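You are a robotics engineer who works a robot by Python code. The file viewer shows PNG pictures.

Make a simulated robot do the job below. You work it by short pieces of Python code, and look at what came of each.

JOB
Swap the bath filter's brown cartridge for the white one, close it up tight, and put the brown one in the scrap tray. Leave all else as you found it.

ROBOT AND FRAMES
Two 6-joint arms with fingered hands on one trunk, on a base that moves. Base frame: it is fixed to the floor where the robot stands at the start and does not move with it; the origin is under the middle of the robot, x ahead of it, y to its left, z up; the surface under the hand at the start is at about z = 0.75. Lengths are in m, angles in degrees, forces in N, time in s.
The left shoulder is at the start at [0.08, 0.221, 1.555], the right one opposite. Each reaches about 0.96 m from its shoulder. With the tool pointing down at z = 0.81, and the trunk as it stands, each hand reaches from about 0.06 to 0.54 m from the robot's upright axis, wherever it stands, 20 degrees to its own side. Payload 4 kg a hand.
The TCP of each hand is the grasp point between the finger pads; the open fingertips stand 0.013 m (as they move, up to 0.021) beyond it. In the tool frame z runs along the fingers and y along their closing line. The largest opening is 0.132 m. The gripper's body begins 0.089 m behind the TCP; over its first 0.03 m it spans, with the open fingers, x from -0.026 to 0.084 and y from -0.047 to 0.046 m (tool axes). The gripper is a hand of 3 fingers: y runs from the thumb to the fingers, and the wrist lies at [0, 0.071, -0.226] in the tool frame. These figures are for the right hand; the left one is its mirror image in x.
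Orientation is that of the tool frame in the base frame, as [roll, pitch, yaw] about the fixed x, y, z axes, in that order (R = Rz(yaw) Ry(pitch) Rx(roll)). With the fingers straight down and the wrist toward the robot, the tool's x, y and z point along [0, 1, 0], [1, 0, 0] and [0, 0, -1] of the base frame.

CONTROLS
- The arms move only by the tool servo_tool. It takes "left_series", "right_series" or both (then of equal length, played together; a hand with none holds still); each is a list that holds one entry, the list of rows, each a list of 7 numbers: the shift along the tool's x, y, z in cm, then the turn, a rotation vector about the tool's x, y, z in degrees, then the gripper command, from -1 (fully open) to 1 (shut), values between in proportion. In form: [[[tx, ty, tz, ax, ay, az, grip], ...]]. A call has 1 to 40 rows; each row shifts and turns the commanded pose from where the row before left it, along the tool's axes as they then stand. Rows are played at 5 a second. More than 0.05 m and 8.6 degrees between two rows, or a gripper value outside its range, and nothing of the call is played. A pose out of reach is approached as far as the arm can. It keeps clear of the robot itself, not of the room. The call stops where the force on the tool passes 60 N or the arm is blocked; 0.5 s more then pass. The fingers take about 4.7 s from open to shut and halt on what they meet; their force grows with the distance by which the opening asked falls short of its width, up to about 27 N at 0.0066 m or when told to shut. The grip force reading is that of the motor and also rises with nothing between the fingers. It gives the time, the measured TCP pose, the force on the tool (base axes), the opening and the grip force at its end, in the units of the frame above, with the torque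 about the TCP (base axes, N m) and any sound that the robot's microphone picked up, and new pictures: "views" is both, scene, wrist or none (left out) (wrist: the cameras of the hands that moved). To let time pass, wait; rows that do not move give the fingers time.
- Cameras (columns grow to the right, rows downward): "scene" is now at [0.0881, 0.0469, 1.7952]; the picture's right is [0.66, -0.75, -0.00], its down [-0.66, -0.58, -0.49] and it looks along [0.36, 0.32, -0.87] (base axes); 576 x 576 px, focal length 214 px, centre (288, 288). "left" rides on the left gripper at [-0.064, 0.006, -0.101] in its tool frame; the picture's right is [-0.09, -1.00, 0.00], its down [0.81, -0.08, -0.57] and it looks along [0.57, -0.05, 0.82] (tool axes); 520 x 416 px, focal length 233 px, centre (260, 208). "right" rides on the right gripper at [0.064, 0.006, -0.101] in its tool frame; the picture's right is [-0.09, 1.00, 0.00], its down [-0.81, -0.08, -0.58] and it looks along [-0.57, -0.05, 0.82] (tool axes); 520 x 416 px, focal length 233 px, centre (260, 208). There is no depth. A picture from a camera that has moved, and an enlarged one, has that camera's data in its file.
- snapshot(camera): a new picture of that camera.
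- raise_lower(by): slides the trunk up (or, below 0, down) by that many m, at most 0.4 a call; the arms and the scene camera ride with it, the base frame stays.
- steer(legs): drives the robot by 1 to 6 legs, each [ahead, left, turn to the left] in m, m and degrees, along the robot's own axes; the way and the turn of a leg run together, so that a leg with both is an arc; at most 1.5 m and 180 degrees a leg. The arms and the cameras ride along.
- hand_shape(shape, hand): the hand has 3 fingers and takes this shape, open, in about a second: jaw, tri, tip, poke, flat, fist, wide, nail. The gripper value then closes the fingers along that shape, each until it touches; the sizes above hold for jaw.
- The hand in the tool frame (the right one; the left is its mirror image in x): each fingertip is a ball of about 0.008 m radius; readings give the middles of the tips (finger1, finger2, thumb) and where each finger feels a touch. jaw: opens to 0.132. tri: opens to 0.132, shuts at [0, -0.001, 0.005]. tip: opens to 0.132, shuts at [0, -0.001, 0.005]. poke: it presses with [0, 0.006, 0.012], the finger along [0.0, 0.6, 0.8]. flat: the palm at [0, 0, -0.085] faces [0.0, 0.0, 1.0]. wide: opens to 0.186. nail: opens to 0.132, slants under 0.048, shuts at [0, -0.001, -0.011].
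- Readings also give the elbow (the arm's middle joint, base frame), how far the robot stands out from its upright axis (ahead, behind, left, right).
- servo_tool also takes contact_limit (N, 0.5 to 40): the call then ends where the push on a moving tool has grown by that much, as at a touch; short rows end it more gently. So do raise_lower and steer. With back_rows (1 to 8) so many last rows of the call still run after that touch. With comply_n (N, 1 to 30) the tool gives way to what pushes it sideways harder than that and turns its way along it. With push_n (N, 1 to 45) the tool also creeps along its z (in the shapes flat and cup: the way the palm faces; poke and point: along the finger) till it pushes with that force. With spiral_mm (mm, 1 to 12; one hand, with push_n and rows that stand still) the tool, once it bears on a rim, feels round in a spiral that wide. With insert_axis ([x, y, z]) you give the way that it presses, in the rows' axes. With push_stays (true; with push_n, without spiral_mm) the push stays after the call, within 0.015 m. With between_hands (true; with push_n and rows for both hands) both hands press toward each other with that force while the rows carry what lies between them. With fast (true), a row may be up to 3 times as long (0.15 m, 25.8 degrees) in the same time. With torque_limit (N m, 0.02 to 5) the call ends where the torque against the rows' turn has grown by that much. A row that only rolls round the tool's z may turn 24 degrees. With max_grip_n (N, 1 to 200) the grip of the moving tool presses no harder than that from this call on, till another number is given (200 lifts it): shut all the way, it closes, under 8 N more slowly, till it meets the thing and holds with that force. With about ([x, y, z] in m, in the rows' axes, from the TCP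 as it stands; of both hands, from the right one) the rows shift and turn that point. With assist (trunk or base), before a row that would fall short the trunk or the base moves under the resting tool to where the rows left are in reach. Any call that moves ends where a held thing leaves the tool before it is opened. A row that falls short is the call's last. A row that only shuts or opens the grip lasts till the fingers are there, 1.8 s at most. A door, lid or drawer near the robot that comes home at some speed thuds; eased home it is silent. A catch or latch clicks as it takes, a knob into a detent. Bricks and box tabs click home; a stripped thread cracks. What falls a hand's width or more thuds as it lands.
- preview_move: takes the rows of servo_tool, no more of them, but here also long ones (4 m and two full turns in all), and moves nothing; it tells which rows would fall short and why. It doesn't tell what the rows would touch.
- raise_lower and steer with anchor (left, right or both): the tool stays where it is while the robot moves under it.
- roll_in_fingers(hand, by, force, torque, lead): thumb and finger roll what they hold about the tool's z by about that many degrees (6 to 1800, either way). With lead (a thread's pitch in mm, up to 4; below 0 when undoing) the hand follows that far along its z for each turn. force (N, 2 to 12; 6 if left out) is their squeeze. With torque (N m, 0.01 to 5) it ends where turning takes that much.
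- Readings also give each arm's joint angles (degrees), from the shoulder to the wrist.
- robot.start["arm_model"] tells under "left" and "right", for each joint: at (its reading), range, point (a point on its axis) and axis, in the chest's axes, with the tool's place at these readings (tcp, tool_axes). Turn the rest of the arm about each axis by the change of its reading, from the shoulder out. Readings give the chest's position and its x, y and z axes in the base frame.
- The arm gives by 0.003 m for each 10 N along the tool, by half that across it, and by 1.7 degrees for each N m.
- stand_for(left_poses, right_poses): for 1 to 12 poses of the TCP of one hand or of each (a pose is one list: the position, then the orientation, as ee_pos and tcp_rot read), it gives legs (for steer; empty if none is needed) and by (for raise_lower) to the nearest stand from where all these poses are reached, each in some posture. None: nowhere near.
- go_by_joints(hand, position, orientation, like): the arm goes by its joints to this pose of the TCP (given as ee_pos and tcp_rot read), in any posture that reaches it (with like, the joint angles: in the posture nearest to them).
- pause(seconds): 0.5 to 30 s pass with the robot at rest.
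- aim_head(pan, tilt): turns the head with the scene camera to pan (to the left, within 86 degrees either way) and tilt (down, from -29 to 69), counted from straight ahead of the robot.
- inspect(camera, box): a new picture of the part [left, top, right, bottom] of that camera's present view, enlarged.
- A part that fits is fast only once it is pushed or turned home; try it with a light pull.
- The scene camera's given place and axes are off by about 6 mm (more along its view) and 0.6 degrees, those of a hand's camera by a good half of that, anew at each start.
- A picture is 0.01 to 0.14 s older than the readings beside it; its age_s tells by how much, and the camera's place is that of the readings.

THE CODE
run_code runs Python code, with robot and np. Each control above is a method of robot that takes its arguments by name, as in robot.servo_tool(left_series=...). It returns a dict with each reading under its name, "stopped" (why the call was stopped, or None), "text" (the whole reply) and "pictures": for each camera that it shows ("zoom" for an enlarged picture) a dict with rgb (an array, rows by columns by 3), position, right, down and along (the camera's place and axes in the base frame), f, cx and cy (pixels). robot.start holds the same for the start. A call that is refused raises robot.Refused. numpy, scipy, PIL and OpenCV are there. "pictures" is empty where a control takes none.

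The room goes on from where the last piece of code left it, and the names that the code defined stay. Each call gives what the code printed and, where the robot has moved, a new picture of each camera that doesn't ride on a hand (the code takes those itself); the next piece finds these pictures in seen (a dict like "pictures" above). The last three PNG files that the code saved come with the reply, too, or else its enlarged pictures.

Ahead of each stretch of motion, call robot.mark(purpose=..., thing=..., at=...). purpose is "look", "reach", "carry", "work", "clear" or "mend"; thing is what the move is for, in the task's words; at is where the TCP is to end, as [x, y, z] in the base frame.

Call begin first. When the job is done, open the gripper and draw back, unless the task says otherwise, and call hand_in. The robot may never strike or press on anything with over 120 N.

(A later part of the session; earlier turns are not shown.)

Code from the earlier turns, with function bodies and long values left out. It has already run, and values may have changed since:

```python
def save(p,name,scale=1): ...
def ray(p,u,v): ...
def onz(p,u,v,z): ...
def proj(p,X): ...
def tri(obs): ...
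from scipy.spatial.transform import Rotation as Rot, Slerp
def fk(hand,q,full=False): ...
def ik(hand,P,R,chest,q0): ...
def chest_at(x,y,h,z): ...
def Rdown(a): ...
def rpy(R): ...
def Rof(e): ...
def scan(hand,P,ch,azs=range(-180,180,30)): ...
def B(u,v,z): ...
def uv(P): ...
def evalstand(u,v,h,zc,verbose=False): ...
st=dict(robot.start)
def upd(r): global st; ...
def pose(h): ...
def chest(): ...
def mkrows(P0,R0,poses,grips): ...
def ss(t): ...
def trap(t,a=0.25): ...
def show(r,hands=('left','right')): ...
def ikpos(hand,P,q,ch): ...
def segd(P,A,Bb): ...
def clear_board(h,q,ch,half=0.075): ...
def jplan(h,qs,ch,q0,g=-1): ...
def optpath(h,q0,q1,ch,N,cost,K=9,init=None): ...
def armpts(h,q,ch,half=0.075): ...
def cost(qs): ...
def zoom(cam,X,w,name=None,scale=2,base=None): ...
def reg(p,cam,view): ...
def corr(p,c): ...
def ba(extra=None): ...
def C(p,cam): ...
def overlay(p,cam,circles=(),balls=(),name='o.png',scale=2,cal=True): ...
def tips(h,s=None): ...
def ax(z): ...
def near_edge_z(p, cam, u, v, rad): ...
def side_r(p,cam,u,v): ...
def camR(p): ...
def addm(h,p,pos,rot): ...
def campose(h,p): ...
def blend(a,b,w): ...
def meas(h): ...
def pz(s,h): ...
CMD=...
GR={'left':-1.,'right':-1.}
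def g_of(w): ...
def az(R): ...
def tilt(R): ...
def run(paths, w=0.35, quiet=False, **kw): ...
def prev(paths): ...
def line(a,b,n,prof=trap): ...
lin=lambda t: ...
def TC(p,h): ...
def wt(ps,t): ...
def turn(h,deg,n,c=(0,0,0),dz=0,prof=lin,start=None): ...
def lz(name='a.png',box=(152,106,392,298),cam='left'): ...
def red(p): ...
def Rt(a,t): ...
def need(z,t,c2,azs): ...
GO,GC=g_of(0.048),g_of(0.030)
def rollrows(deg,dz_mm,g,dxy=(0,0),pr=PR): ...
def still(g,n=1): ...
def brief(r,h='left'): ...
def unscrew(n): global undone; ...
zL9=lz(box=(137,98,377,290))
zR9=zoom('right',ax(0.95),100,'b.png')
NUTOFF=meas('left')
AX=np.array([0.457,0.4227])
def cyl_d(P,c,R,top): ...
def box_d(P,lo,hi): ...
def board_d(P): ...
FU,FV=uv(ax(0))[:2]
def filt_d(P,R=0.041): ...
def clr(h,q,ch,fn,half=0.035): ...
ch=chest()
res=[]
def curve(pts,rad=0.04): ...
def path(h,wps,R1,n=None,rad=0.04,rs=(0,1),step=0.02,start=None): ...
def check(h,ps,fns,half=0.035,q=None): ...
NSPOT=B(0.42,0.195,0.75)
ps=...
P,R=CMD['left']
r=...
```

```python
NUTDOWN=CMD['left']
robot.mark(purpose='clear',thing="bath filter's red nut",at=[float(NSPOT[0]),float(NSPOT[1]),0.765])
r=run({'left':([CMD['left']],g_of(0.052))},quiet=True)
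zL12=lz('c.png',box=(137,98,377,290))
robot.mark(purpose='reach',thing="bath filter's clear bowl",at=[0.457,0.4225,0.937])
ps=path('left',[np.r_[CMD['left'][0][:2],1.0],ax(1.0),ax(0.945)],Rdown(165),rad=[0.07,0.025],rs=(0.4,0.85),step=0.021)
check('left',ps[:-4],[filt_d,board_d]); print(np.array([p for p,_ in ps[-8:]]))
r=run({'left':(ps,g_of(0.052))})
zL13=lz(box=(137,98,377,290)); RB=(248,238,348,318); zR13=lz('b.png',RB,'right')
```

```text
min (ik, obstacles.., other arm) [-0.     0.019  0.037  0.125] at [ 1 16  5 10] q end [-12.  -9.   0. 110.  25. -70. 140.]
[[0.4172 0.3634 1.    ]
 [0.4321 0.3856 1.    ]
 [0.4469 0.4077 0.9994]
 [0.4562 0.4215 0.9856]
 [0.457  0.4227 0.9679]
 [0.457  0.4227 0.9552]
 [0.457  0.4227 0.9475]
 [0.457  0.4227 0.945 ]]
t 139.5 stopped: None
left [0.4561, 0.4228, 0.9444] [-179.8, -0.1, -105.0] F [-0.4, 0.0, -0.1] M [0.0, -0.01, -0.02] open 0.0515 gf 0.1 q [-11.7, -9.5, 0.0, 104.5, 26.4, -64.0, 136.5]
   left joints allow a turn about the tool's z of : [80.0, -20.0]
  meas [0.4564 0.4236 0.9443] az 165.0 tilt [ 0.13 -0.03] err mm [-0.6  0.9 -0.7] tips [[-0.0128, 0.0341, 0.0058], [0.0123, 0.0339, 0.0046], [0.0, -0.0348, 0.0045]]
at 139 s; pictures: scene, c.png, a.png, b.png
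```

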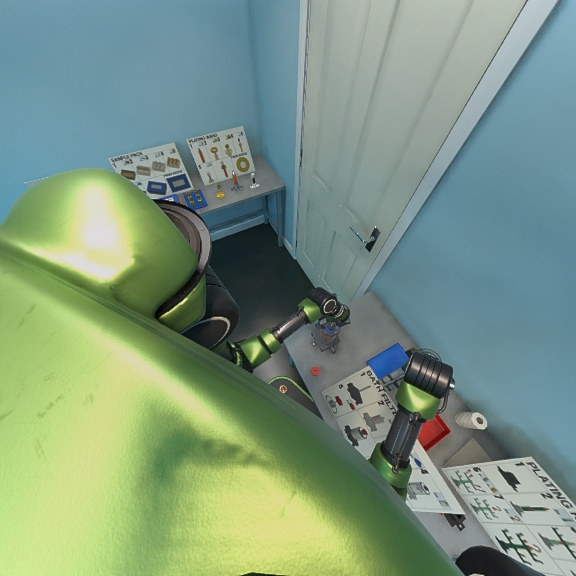

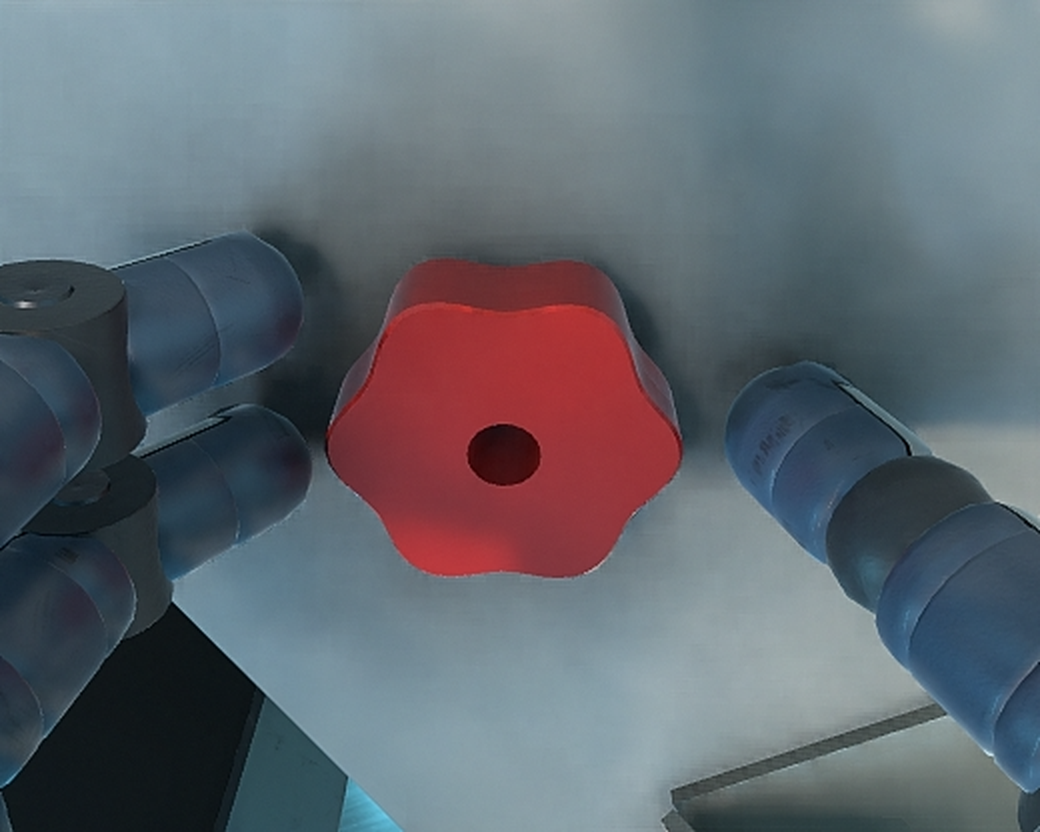

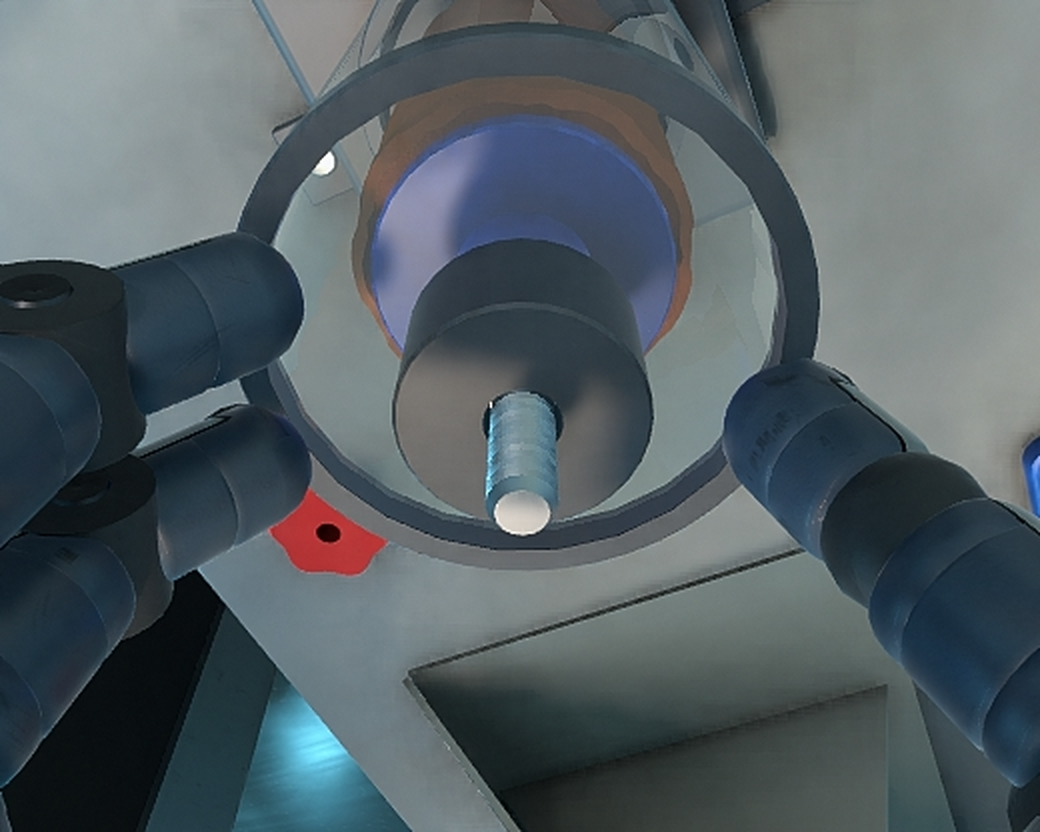

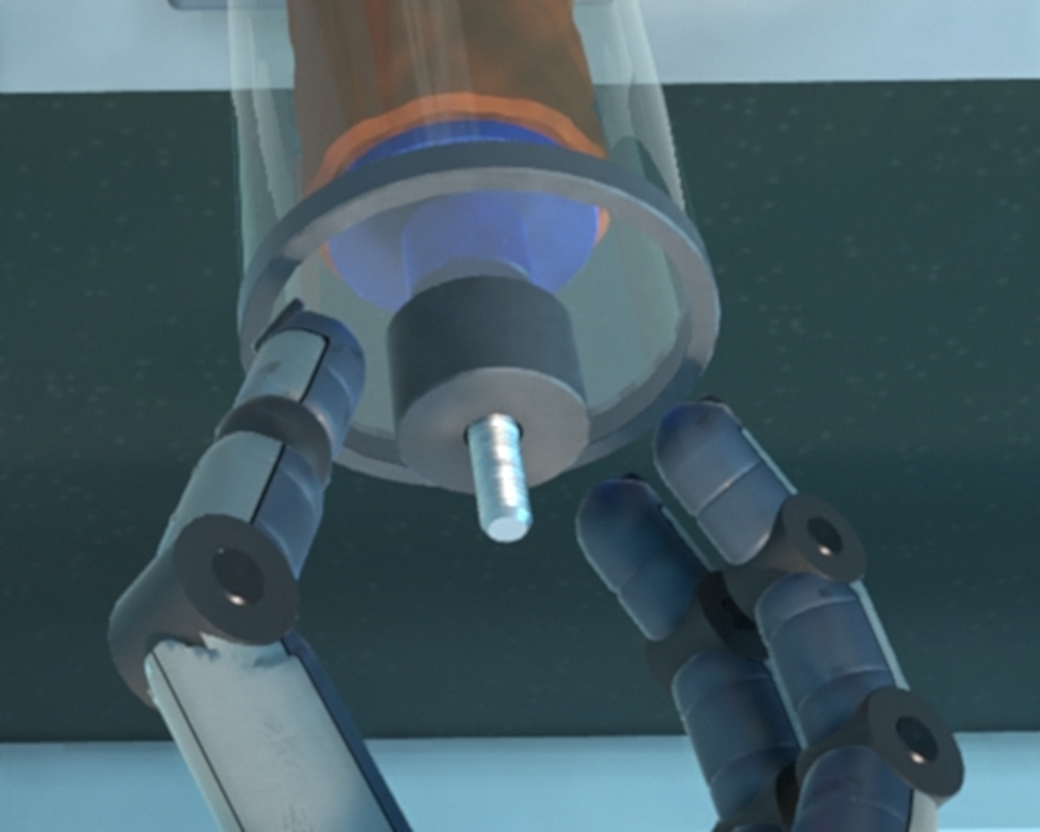

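```python
LB=(137,98,377,290)
P,R=CMD['left']
t1=onz(TC(zL13,'left'),522/2,512/2,P[2]-0.958); t2=onz(TC(zL13,'left'),523/2,421/2,P[2]-0.9395); print(t1,t2,P+R@t1,P+R@t2)
c=P+R@t2; goal=(np.r_[c[:2],0.9362]-Rdown(165)@[0,0.0005,0],Rdown(165))
ps=line(CMD['left'],goal,3); ps+=[ps[-1]]*3
r=run({'left':(ps,[g_of(.048),g_of(.044),g_of(.04),g_of(0.018),g_of(0.018),g_of(0.018)])},max_grip_n=200)
zL14=lz(box=LB); zR14=lz('b.png',RB,'right')
```

```text
[ 0.0032 -0.0007 -0.0132] [ 0.0029 -0.0008  0.0053] [0.4567 0.4198 0.958 ] [0.4568 0.42   0.9395]
t 141.7 stopped: None
left [0.4568, 0.4194, 0.9351] [-179.8, -0.1, -105.0] F [0.8, -0.2, 1.1] M [-0.04, 0.01, -0.03] open 0.0289 gf 18.6 q [-12.3, -9.5, 0.0, 103.1, 26.4, -62.6, 136.4]
   left_mean force : [0.24, -0.05, 0.36]
   left_touch : [[-0.008, 0.0159, 0.0041], [0.0082, 0.0133, 0.0042], [-0.0012, -0.0138, 0.0013]]
   right_mean force : [-0.09, 0.42, 0.32]
   left joints allow a turn about the tool's z of : [80.0, -20.0]
  meas [0.4578 0.4206 0.9347] az 165.0 tilt [ 0.06 -0.07] err mm [ 0.5  0.8 -1.5] tips [[-0.0124, 0.0215, 0.0046], [0.0124, 0.018, 0.0036], [-0.0005, -0.0198, 0.0017]]
at 142 s; pictures: scene, a.png, b.png
```

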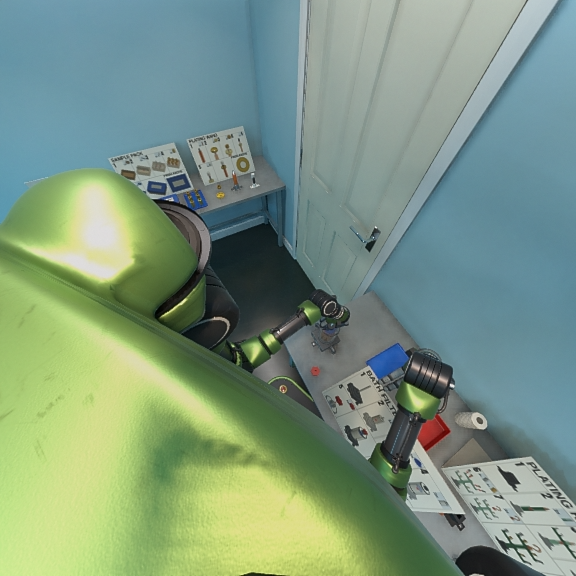

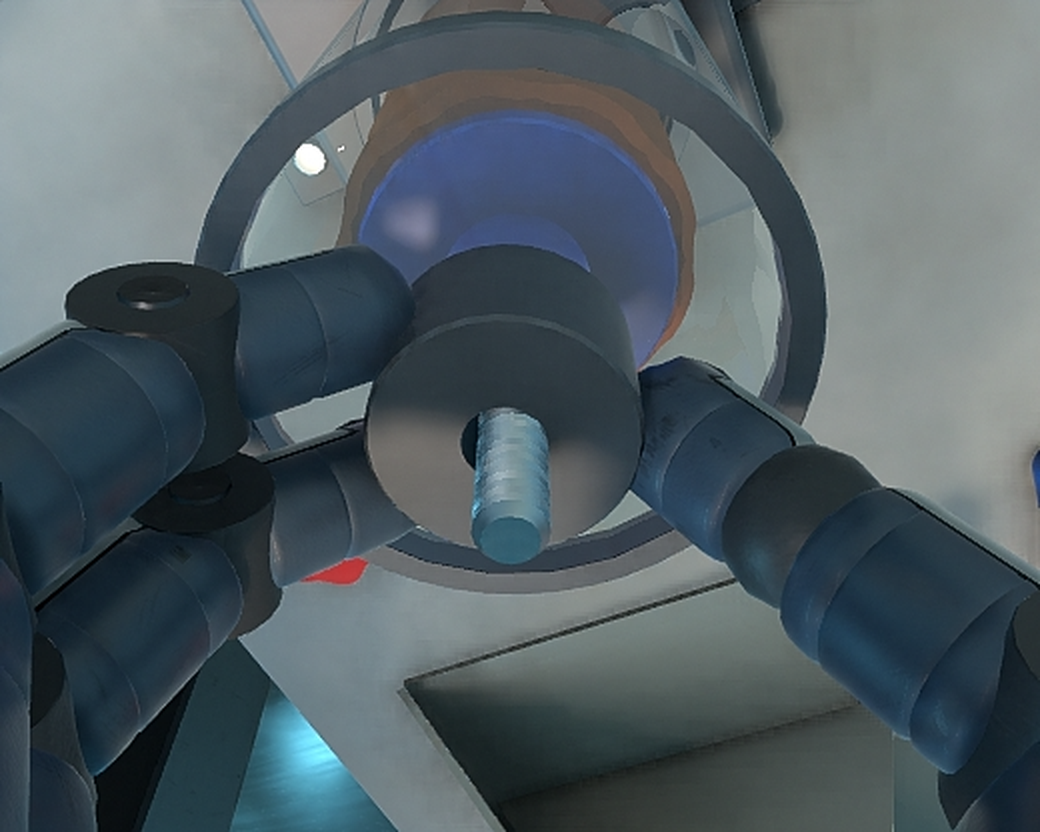

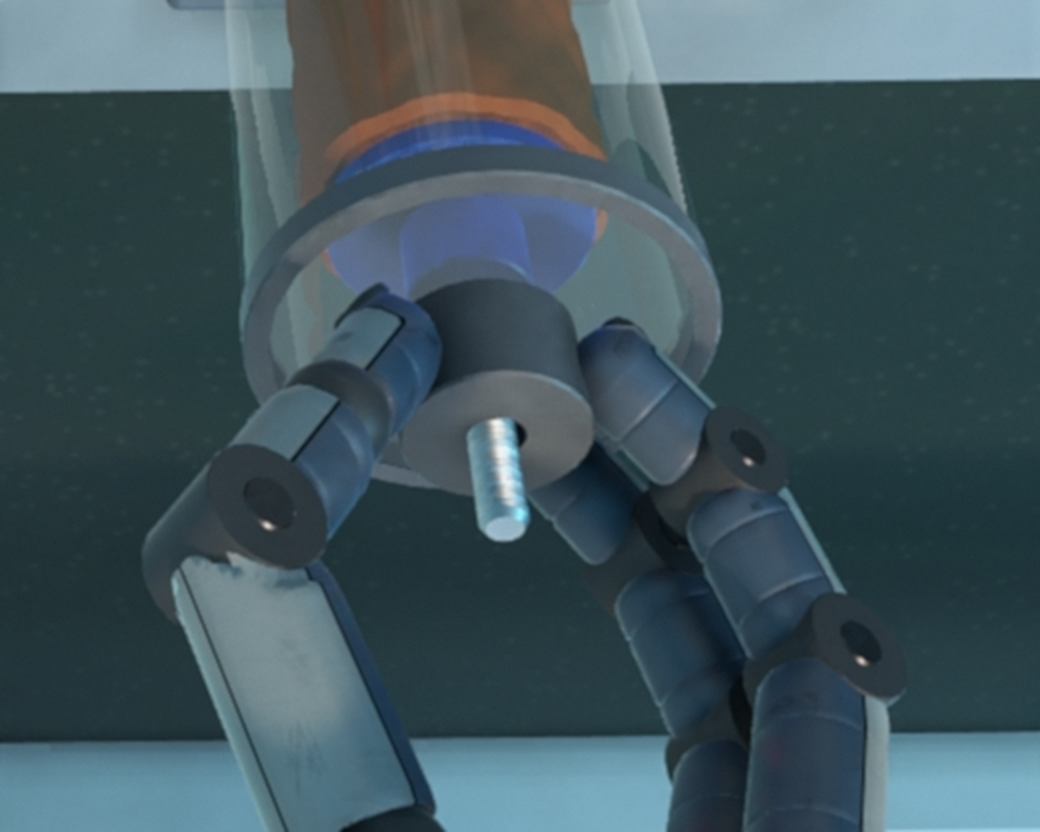

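```python
BOWLG=CMD['left']; BSPOT=B(0.69,0.325,0.75)
robot.mark(purpose='carry',thing="bath filter's clear bowl",at=[float(BSPOT[0]),float(BSPOT[1]),0.903])
P,R=CMD['left']; P=P+R@[0,-0.0005,0]
r=run({'left':([(P+[0,0,dz],R) for dz in np.arange(1,10)*0.005],GR['left'])},contact_limit=10)
zL15=lz(box=LB); RB2=(208,178,388,322); zR15=lz('b.png',RB2,'right'); zS15=zoom('scene',ax(0.86),60,'c.png')
```

```text
t 144.1 stopped: None
left [0.4574, 0.4194, 0.9816] [-179.8, -0.1, -105.0] F [0.2, -0.8, -2.0] M [-0.01, 0.01, -0.04] open 0.0272 gf 27.5 q [-12.3, -9.4, 0.0, 110.6, 24.9, -69.3, 140.0]
   left_touch : [[-0.0087, 0.0166, 0.0036], [0.0093, 0.0135, 0.0042], [-0.0014, -0.0134, 0.0018]]
   left joints allow a turn about the tool's z of : [70.0, -20.0]
  meas [0.4576 0.4204 0.9812] az 165.0 tilt [ 0.11 -0.09] err mm [-0.3  0.4  0.5] tips [[-0.0122, 0.0201, 0.004], [0.0114, 0.0161, 0.004], [-0.0001, -0.0193, 0.0018]]
at 144 s; pictures: scene, a.png, b.png, c.png
```

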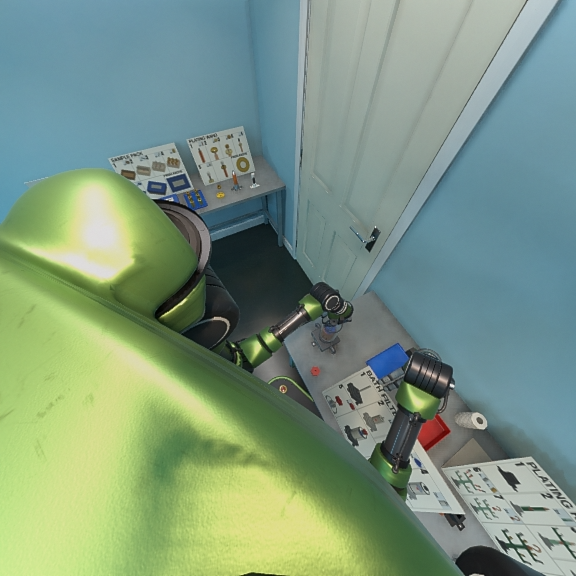

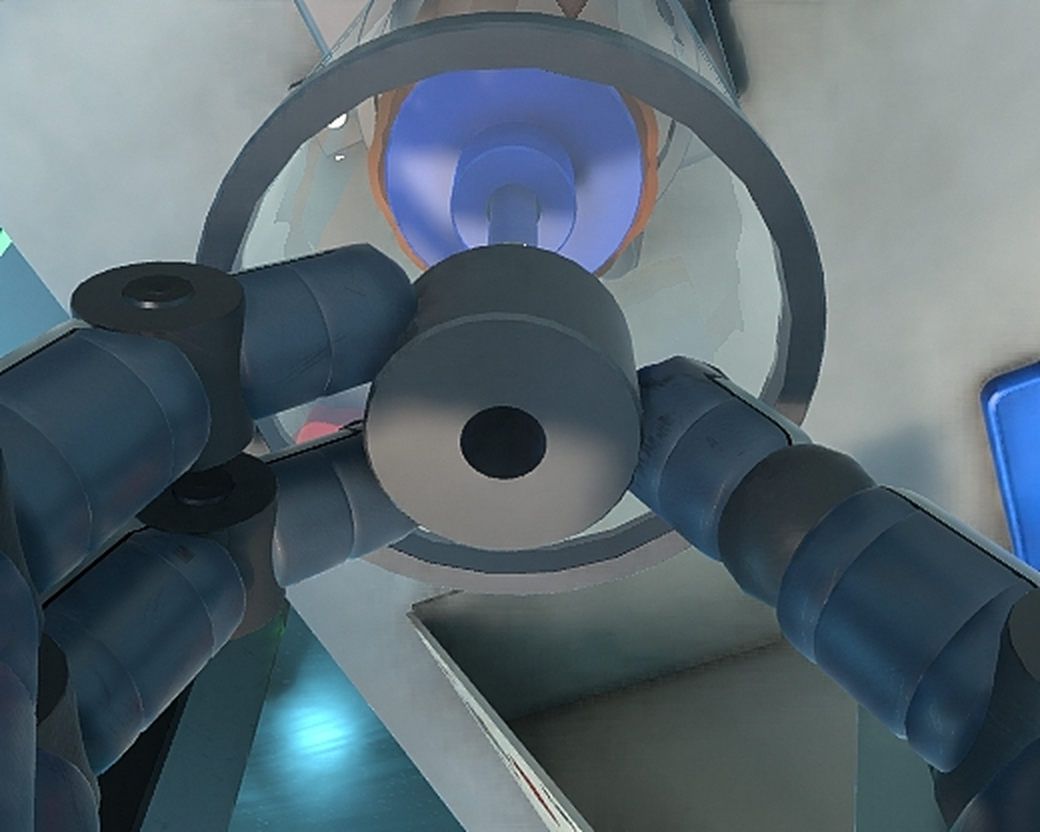

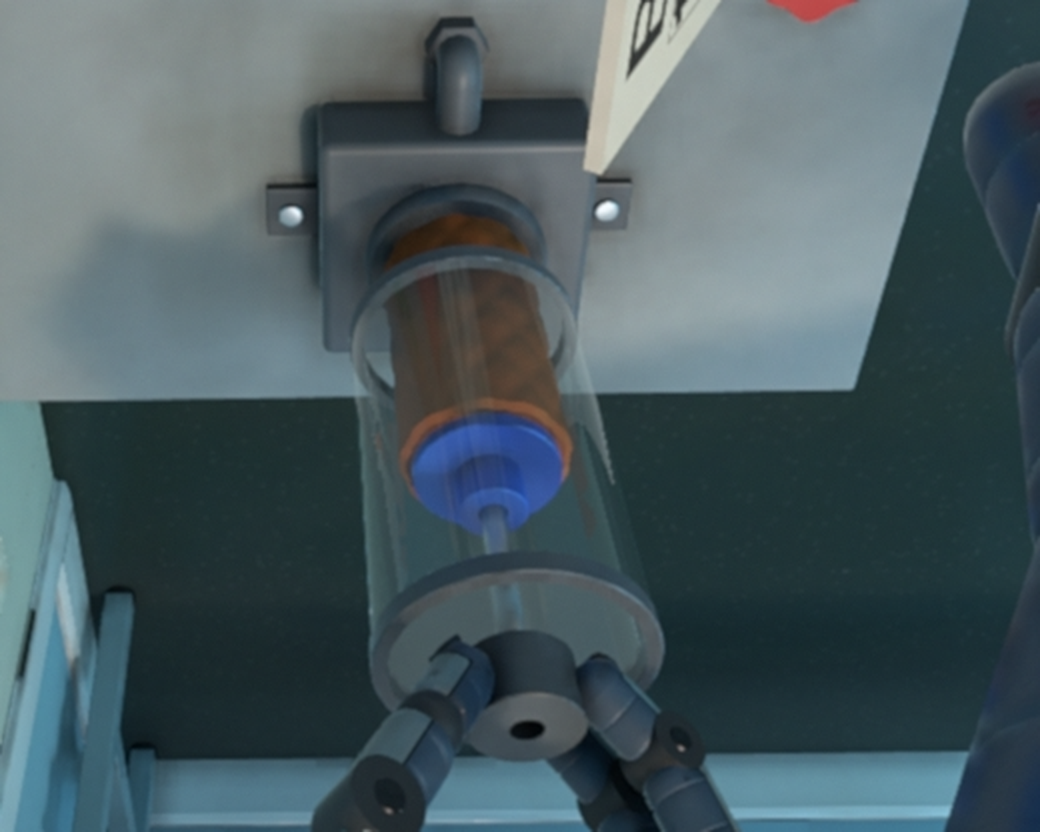

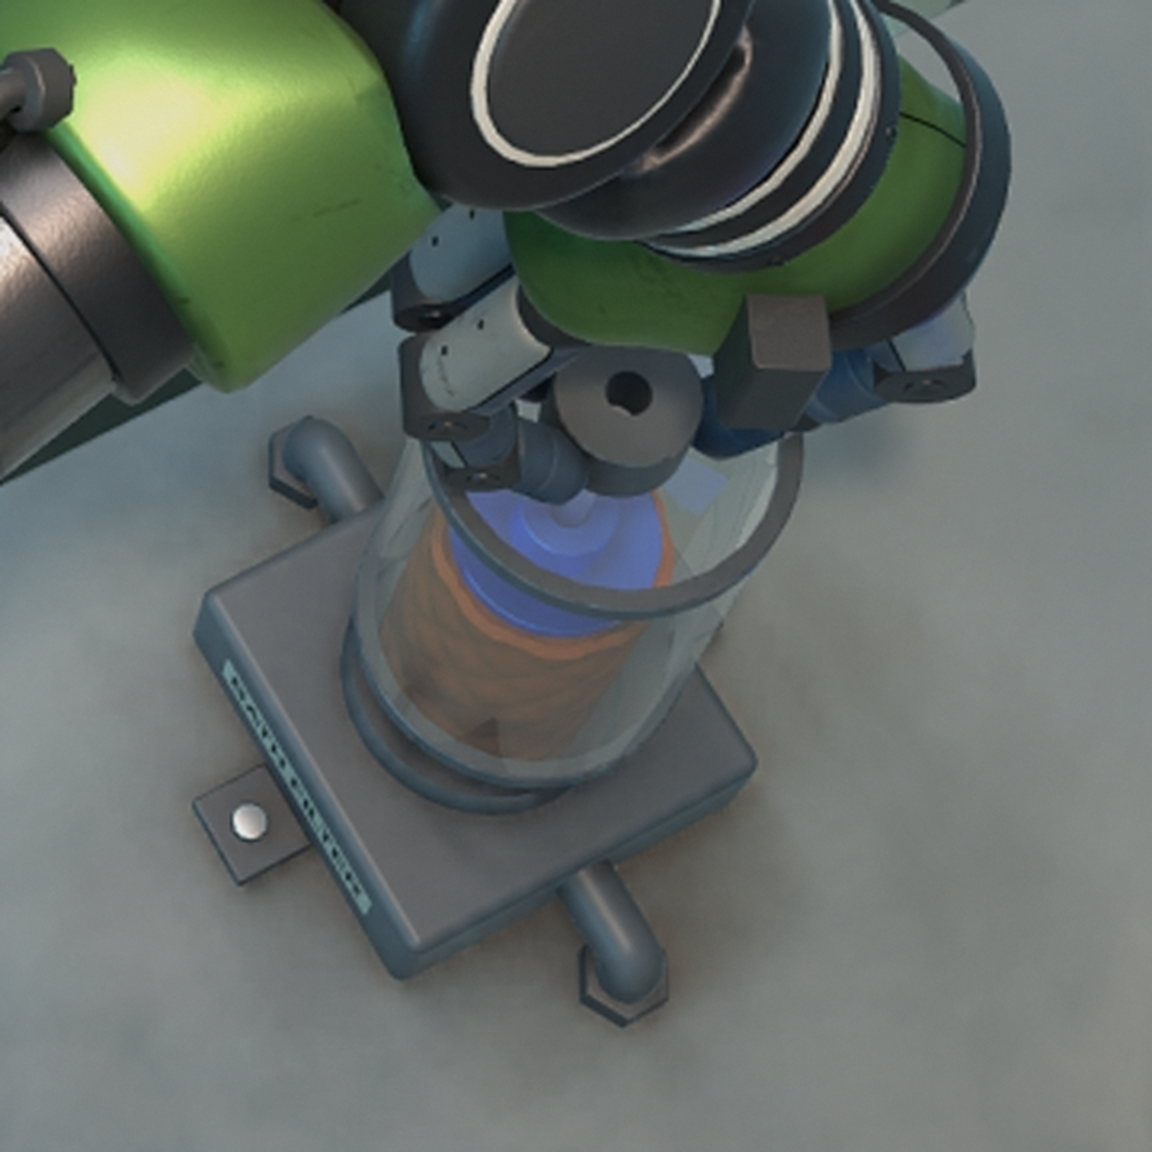

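```python
BOWLUP=CMD['left']
ps=path('left',[np.r_[CMD['left'][0][:2],1.135],np.r_[BSPOT[:2],1.135],np.r_[BSPOT[:2],0.914]],Rdown(165),rad=[0.03,0.07],step=0.019)
check('left',ps[3:],[filt_d,board_d]); prev({'left':(ps,GR['left'])}); print(len(ps))
r=run({'left':(ps,GR['left'])})
if not r['stopped']:
    P,R=CMD['left']; r=run({'left':([(np.r_[P[:2],z],R) for z in np.arange(0.910,0.893,-0.002)],GR['left'])},contact_limit=3)
zL16=lz(box=LB); zS16=zoom('scene',(ax(0.86)+BSPOT+[0,0,.1])/2,90,'b.png'); zR16=lz('c.png',(130,160,370,352),'right')
```

```text
min (ik, obstacles.., other arm) [-0.     0.041  0.161  0.134] at [21  0  0  7] q end [-13.  15.   0.  70.  28. -55. 133.]
['every row is in reach']
26
t 149.6 stopped: None
left [0.5996, 0.4698, 0.914] [-179.8, -0.1, -105.0] F [0.1, 0.1, -2.8] M [0.0, 0.01, 0.02] open 0.0277 gf 26.7 q [-13.3, 14.5, 0.0, 71.8, 27.9, -55.6, 133.5]
   left_touch : [[-0.0076, 0.0152, 0.0042], [0.0087, 0.0134, 0.0033], [-0.0012, -0.0138, 0.0021]]
   left joints allow a turn about the tool's z of : [110.0, -20.0]
  meas [0.6    0.4714 0.9142] az 165.0 tilt [ 0.11 -0.08] err mm [ 0.8 -0.4  0.2] tips [[-0.0122, 0.0201, 0.004], [0.0114, 0.0161, 0.004], [-0.0003, -0.0201, 0.0023]]
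t 151.8 stopped: stopped in row 9 (left hand): the force on the tool changed by as much as was asked; the commanded pose now lies on the row's line, as far along as the tool got
left [0.5993, 0.4712, 0.9007] [-179.8, -0.1, -104.9] F [0.8, -0.3, -0.3] M [-0.03, 0.02, -0.02] open 0.0278 gf 26.6 q [-13.3, 14.9, 0.0, 68.8, 28.7, -53.4, 132.1]
   left_touch : [[-0.0079, 0.0156, 0.0042], [0.0095, 0.0133, 0.003], [-0.0011, -0.0135, 0.0023]]
   left joints allow a turn about the tool's z of : [100.0, -20.0]
   stopped in row 9 (left hand) : the force on the tool changed by as much as was asked; the commanded pose now lies on the row's line, as far along as the tool got
  meas [0.5995 0.4718 0.9002] az 165.0 tilt [ 0.07 -0.05] err mm [0.  0.1 6.2] tips [[-0.0122, 0.0201, 0.004], [0.0117, 0.0168, 0.0034], [-0.0003, -0.0201, 0.0023]]
at 152 s; pictures: scene, a.png, b.png, c.png
```

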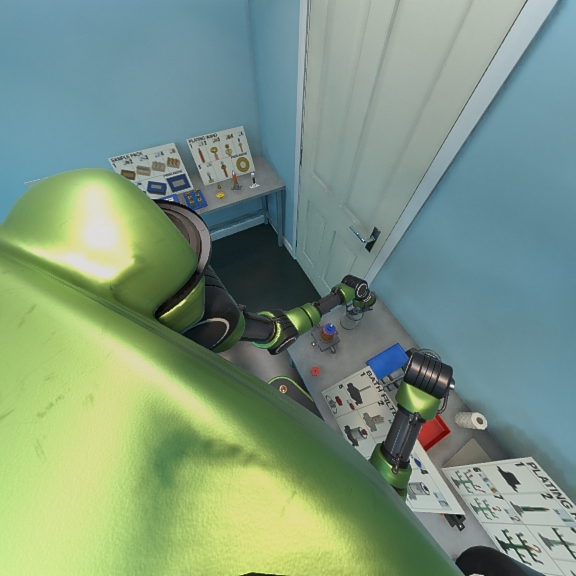

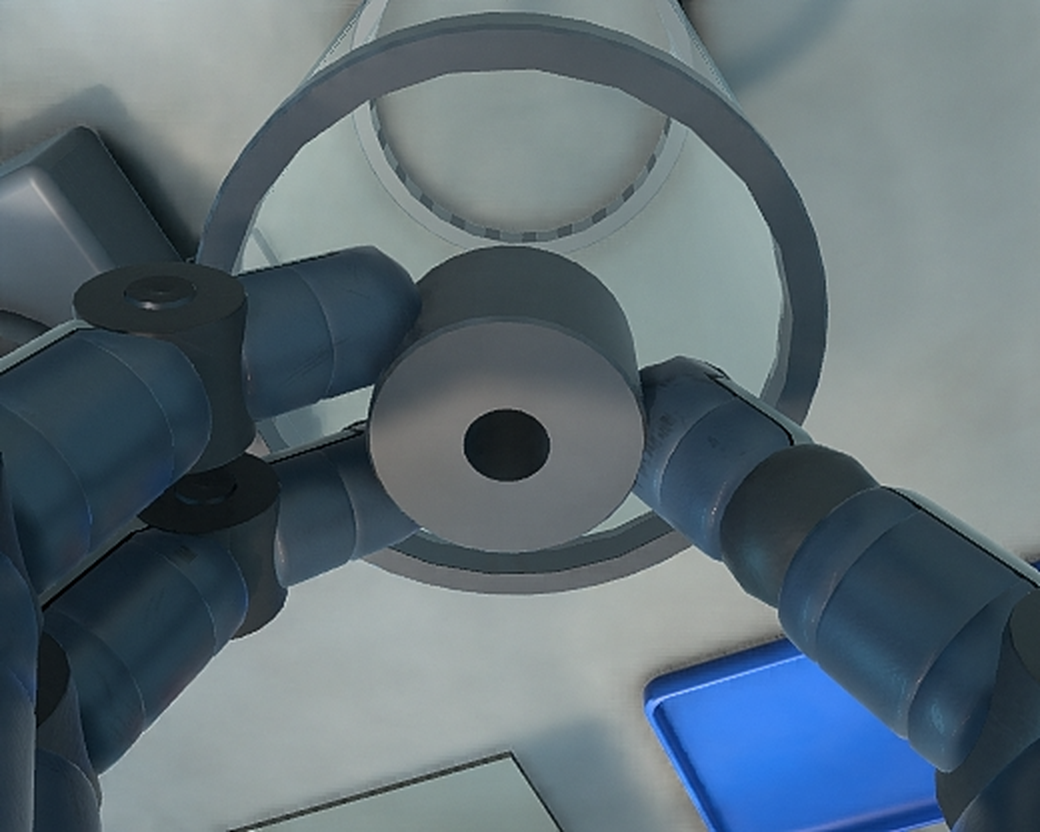

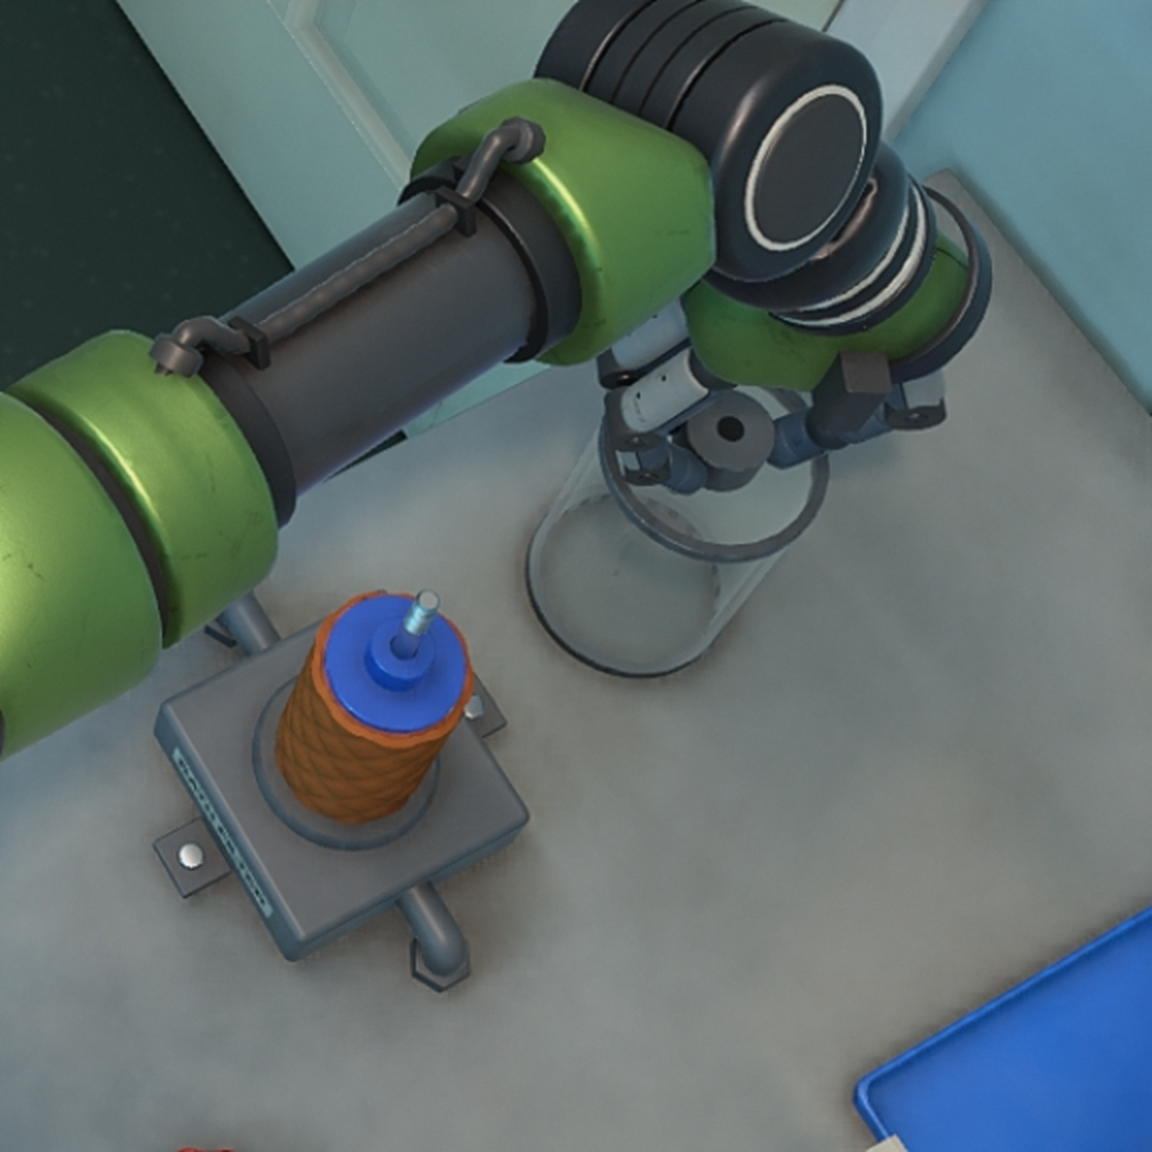

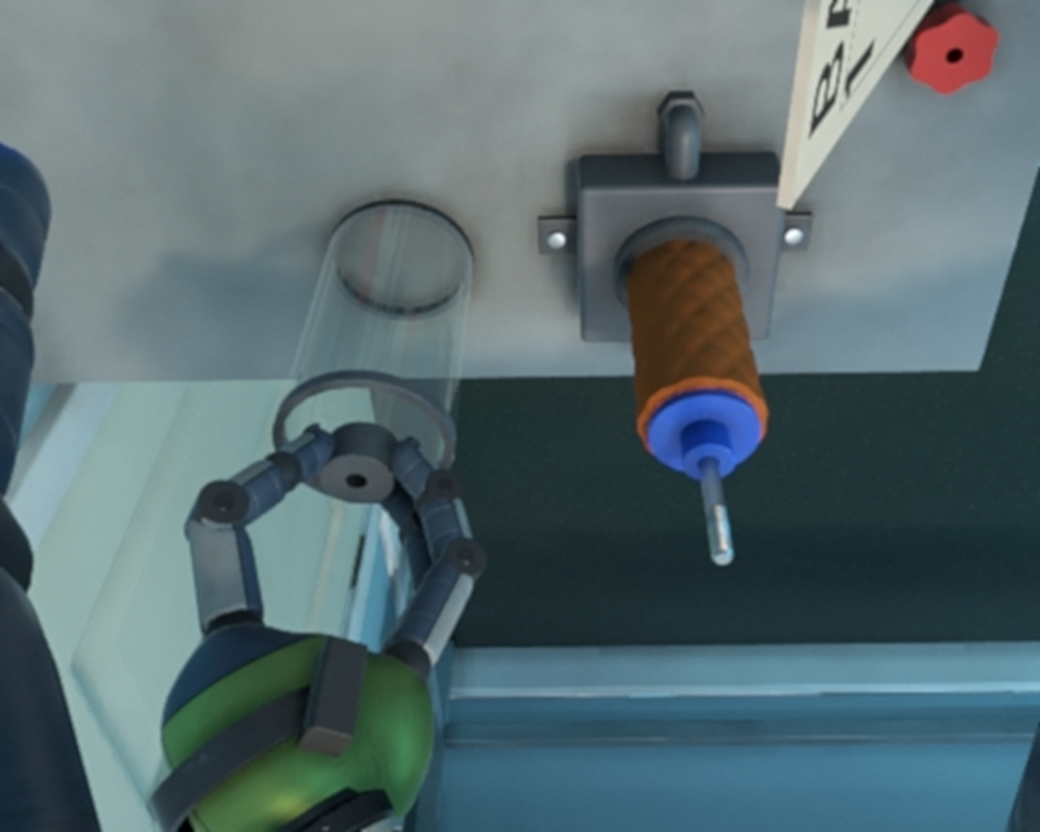

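```python
BOWLDOWN=CMD['left']
zR17=lz('a.png',(250,226,340,298),'right')
zS17=zoom('scene',ax(0.89),48,'b.png')
```

```text
at 152 s; pictures: a.png, b.png
```

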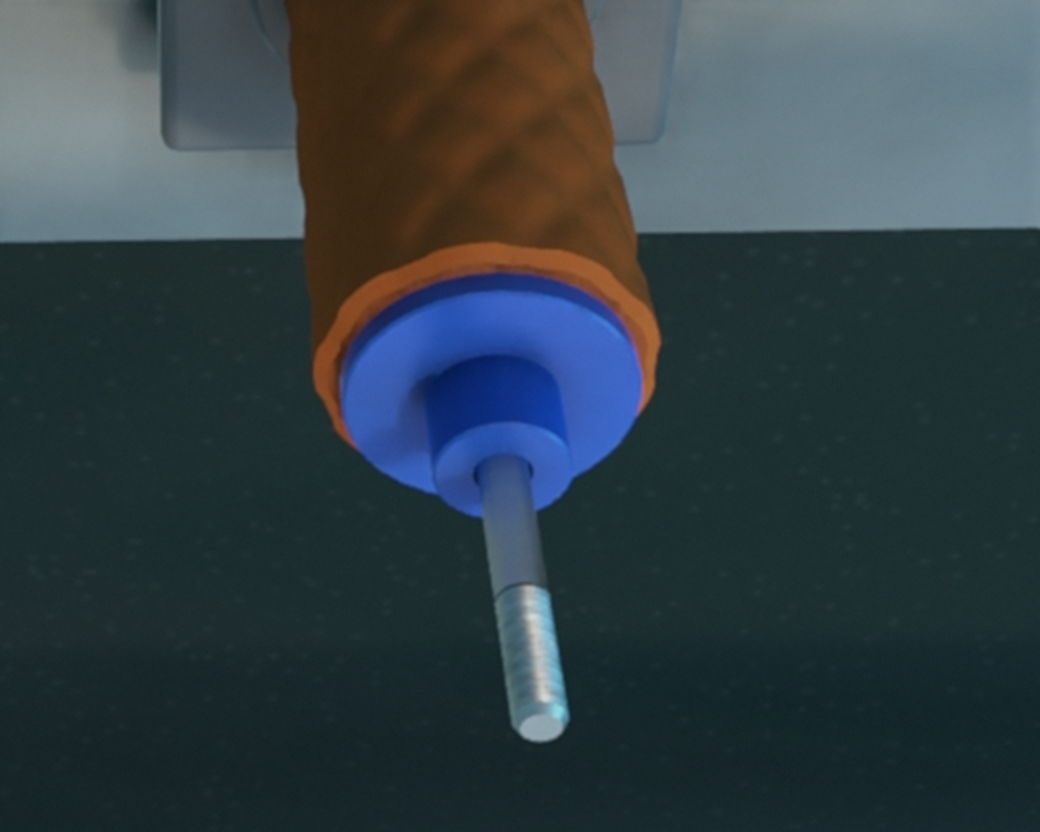

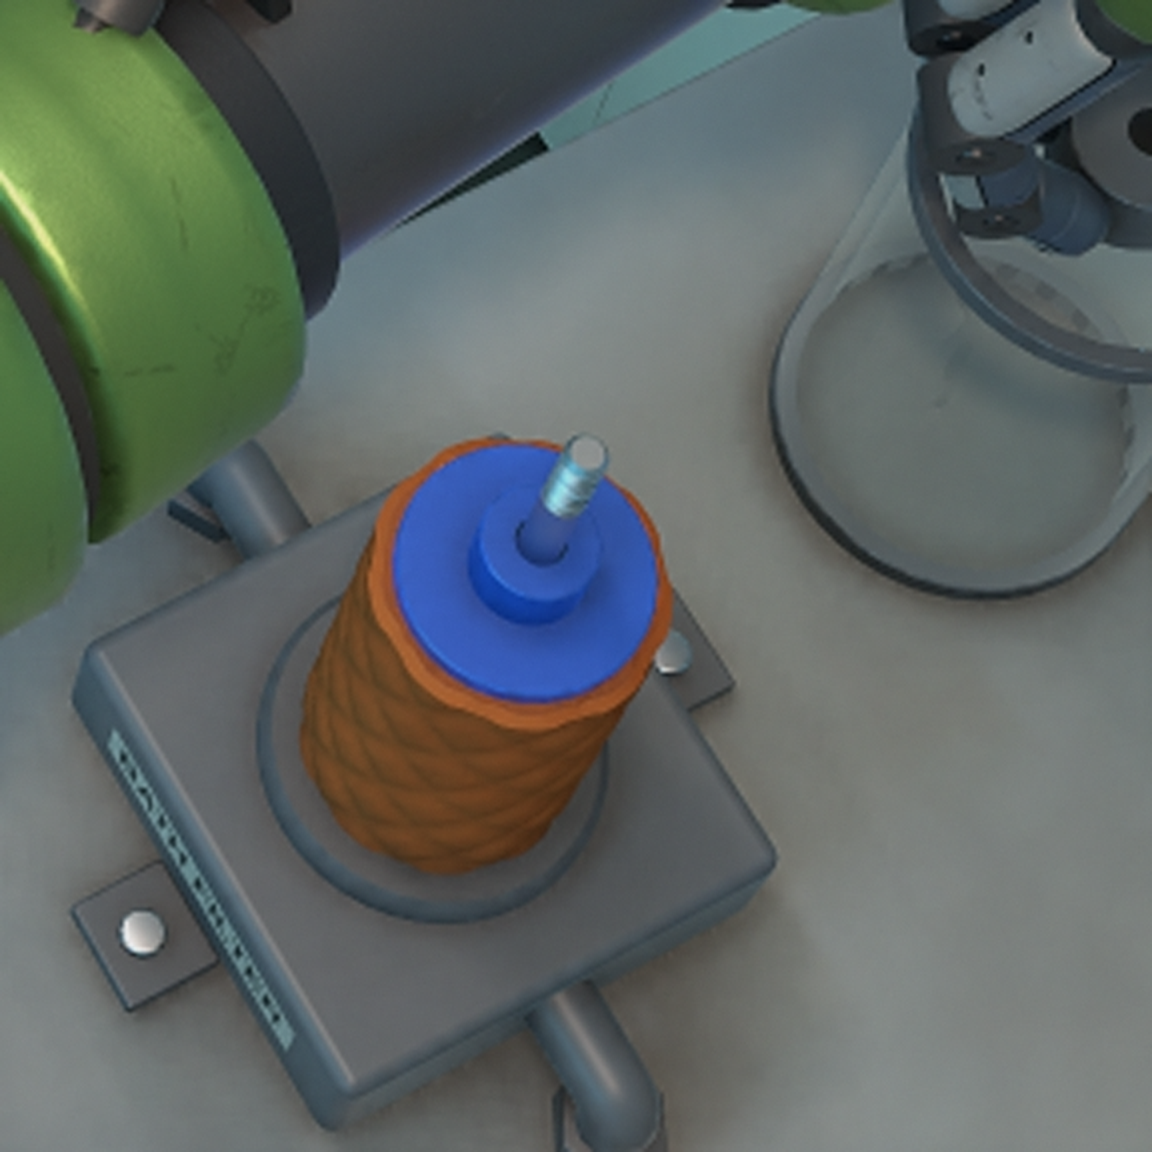

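```python
pc=C(zR17,'right'); X=onz(pc,541/2,727/2,0.958); print('rod by right cam',X)
AXs=AX.copy(); AX=X[:2]
print('boss r',side_r(zR17,'right',429,430),side_r(zR17,'right',567,425),'disc',side_r(zR17,'right',340,400),side_r(zR17,'right',643,372),'cart',side_r(zR17,'right',313,375),side_r(zR17,'right',660,345))
print('boss top',near_edge_z(zR17,'right',500,421,.011),'boss bottom',near_edge_z(zR17,'right',492,355,.011),'disc top',near_edge_z(zR17,'right',487,292,.025),'disc bot',near_edge_z(zR17,'right',485,274,.025),'cart top',near_edge_z(zR17,'right',483,242,.029))
AX=np.array([0.457,0.4205])
```

```text
rod by right cam [0.4547 0.4256 0.958 ]
boss r 0.0105 -0.0112 disc 0.0242 -0.0245 cart 0.0283 -0.0281
boss top 0.911 boss bottom 0.8974 disc top 0.8972 disc bot 0.8933 cart top 0.8904
at 152 s; pictures: none, as the robot has not moved
```

```python
robot.mark(purpose='clear',thing="bath filter's clear bowl",at=[0.5995,0.4718,0.90])
r=run({'left':([CMD['left']],g_of(0.044))},quiet=True)
zL18=lz('c.png',LB)
robot.mark(purpose='reach',thing="bath filter's blue cap",at=[0.457,0.4205,0.910])
ps=path('left',[np.r_[CMD['left'][0][:2],0.997],ax(0.997),ax(0.913)],Rdown(165),rad=[0.05,0.022],step=0.017)
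print(np.array([p for p,_ in ps]))
r=run({'left':(ps,list(np.interp(np.arange(len(ps)),[0,len(ps)-5,len(ps)-1],[g_of(.044),g_of(.044),g_of(.034)])))})
zL19=lz(box=LB); zR19=lz('b.png',(250,226,340,298),'right')
```

```text
[[0.5994 0.4718 0.9028]
 [0.5994 0.4718 0.9103]
 [0.5994 0.4718 0.9229]
 [0.5994 0.4718 0.9404]
 [0.598  0.4713 0.9623]
 [0.5892 0.4681 0.9825]
 [0.5715 0.4617 0.9943]
 [0.5505 0.4541 0.997 ]
 [0.5292 0.4465 0.997 ]
 [0.508  0.4388 0.997 ]
 [0.4867 0.4312 0.997 ]
 [0.4658 0.4237 0.9943]
 [0.457  0.4205 0.9751]
 [0.457  0.4205 0.9531]
 [0.457  0.4205 0.9356]
 [0.457  0.4205 0.923 ]
 [0.457  0.4205 0.9155]
 [0.457  0.4205 0.913 ]]
t 157.1 stopped: None
left [0.4548, 0.4203, 0.9139] [-179.8, -0.1, -104.9] F [1.0, 0.1, 0.0] M [0.01, -0.01, 0.01] open 0.0352 gf 0.1 q [-12.1, -9.4, 0.0, 99.2, 27.5, -59.3, 134.2]
   left joints allow a turn about the tool's z of : [90.0, -20.0]
  meas [0.4563 0.4209 0.9133] az 165.1 tilt [ 0.09 -0.1 ] err mm [-0.7  0.4  0.3] tips [[-0.0125, 0.0254, 0.0042], [0.0124, 0.0246, 0.0054], [0.0005, -0.0256, 0.0039]]
at 157 s; pictures: scene, c.png, a.png, b.png
```

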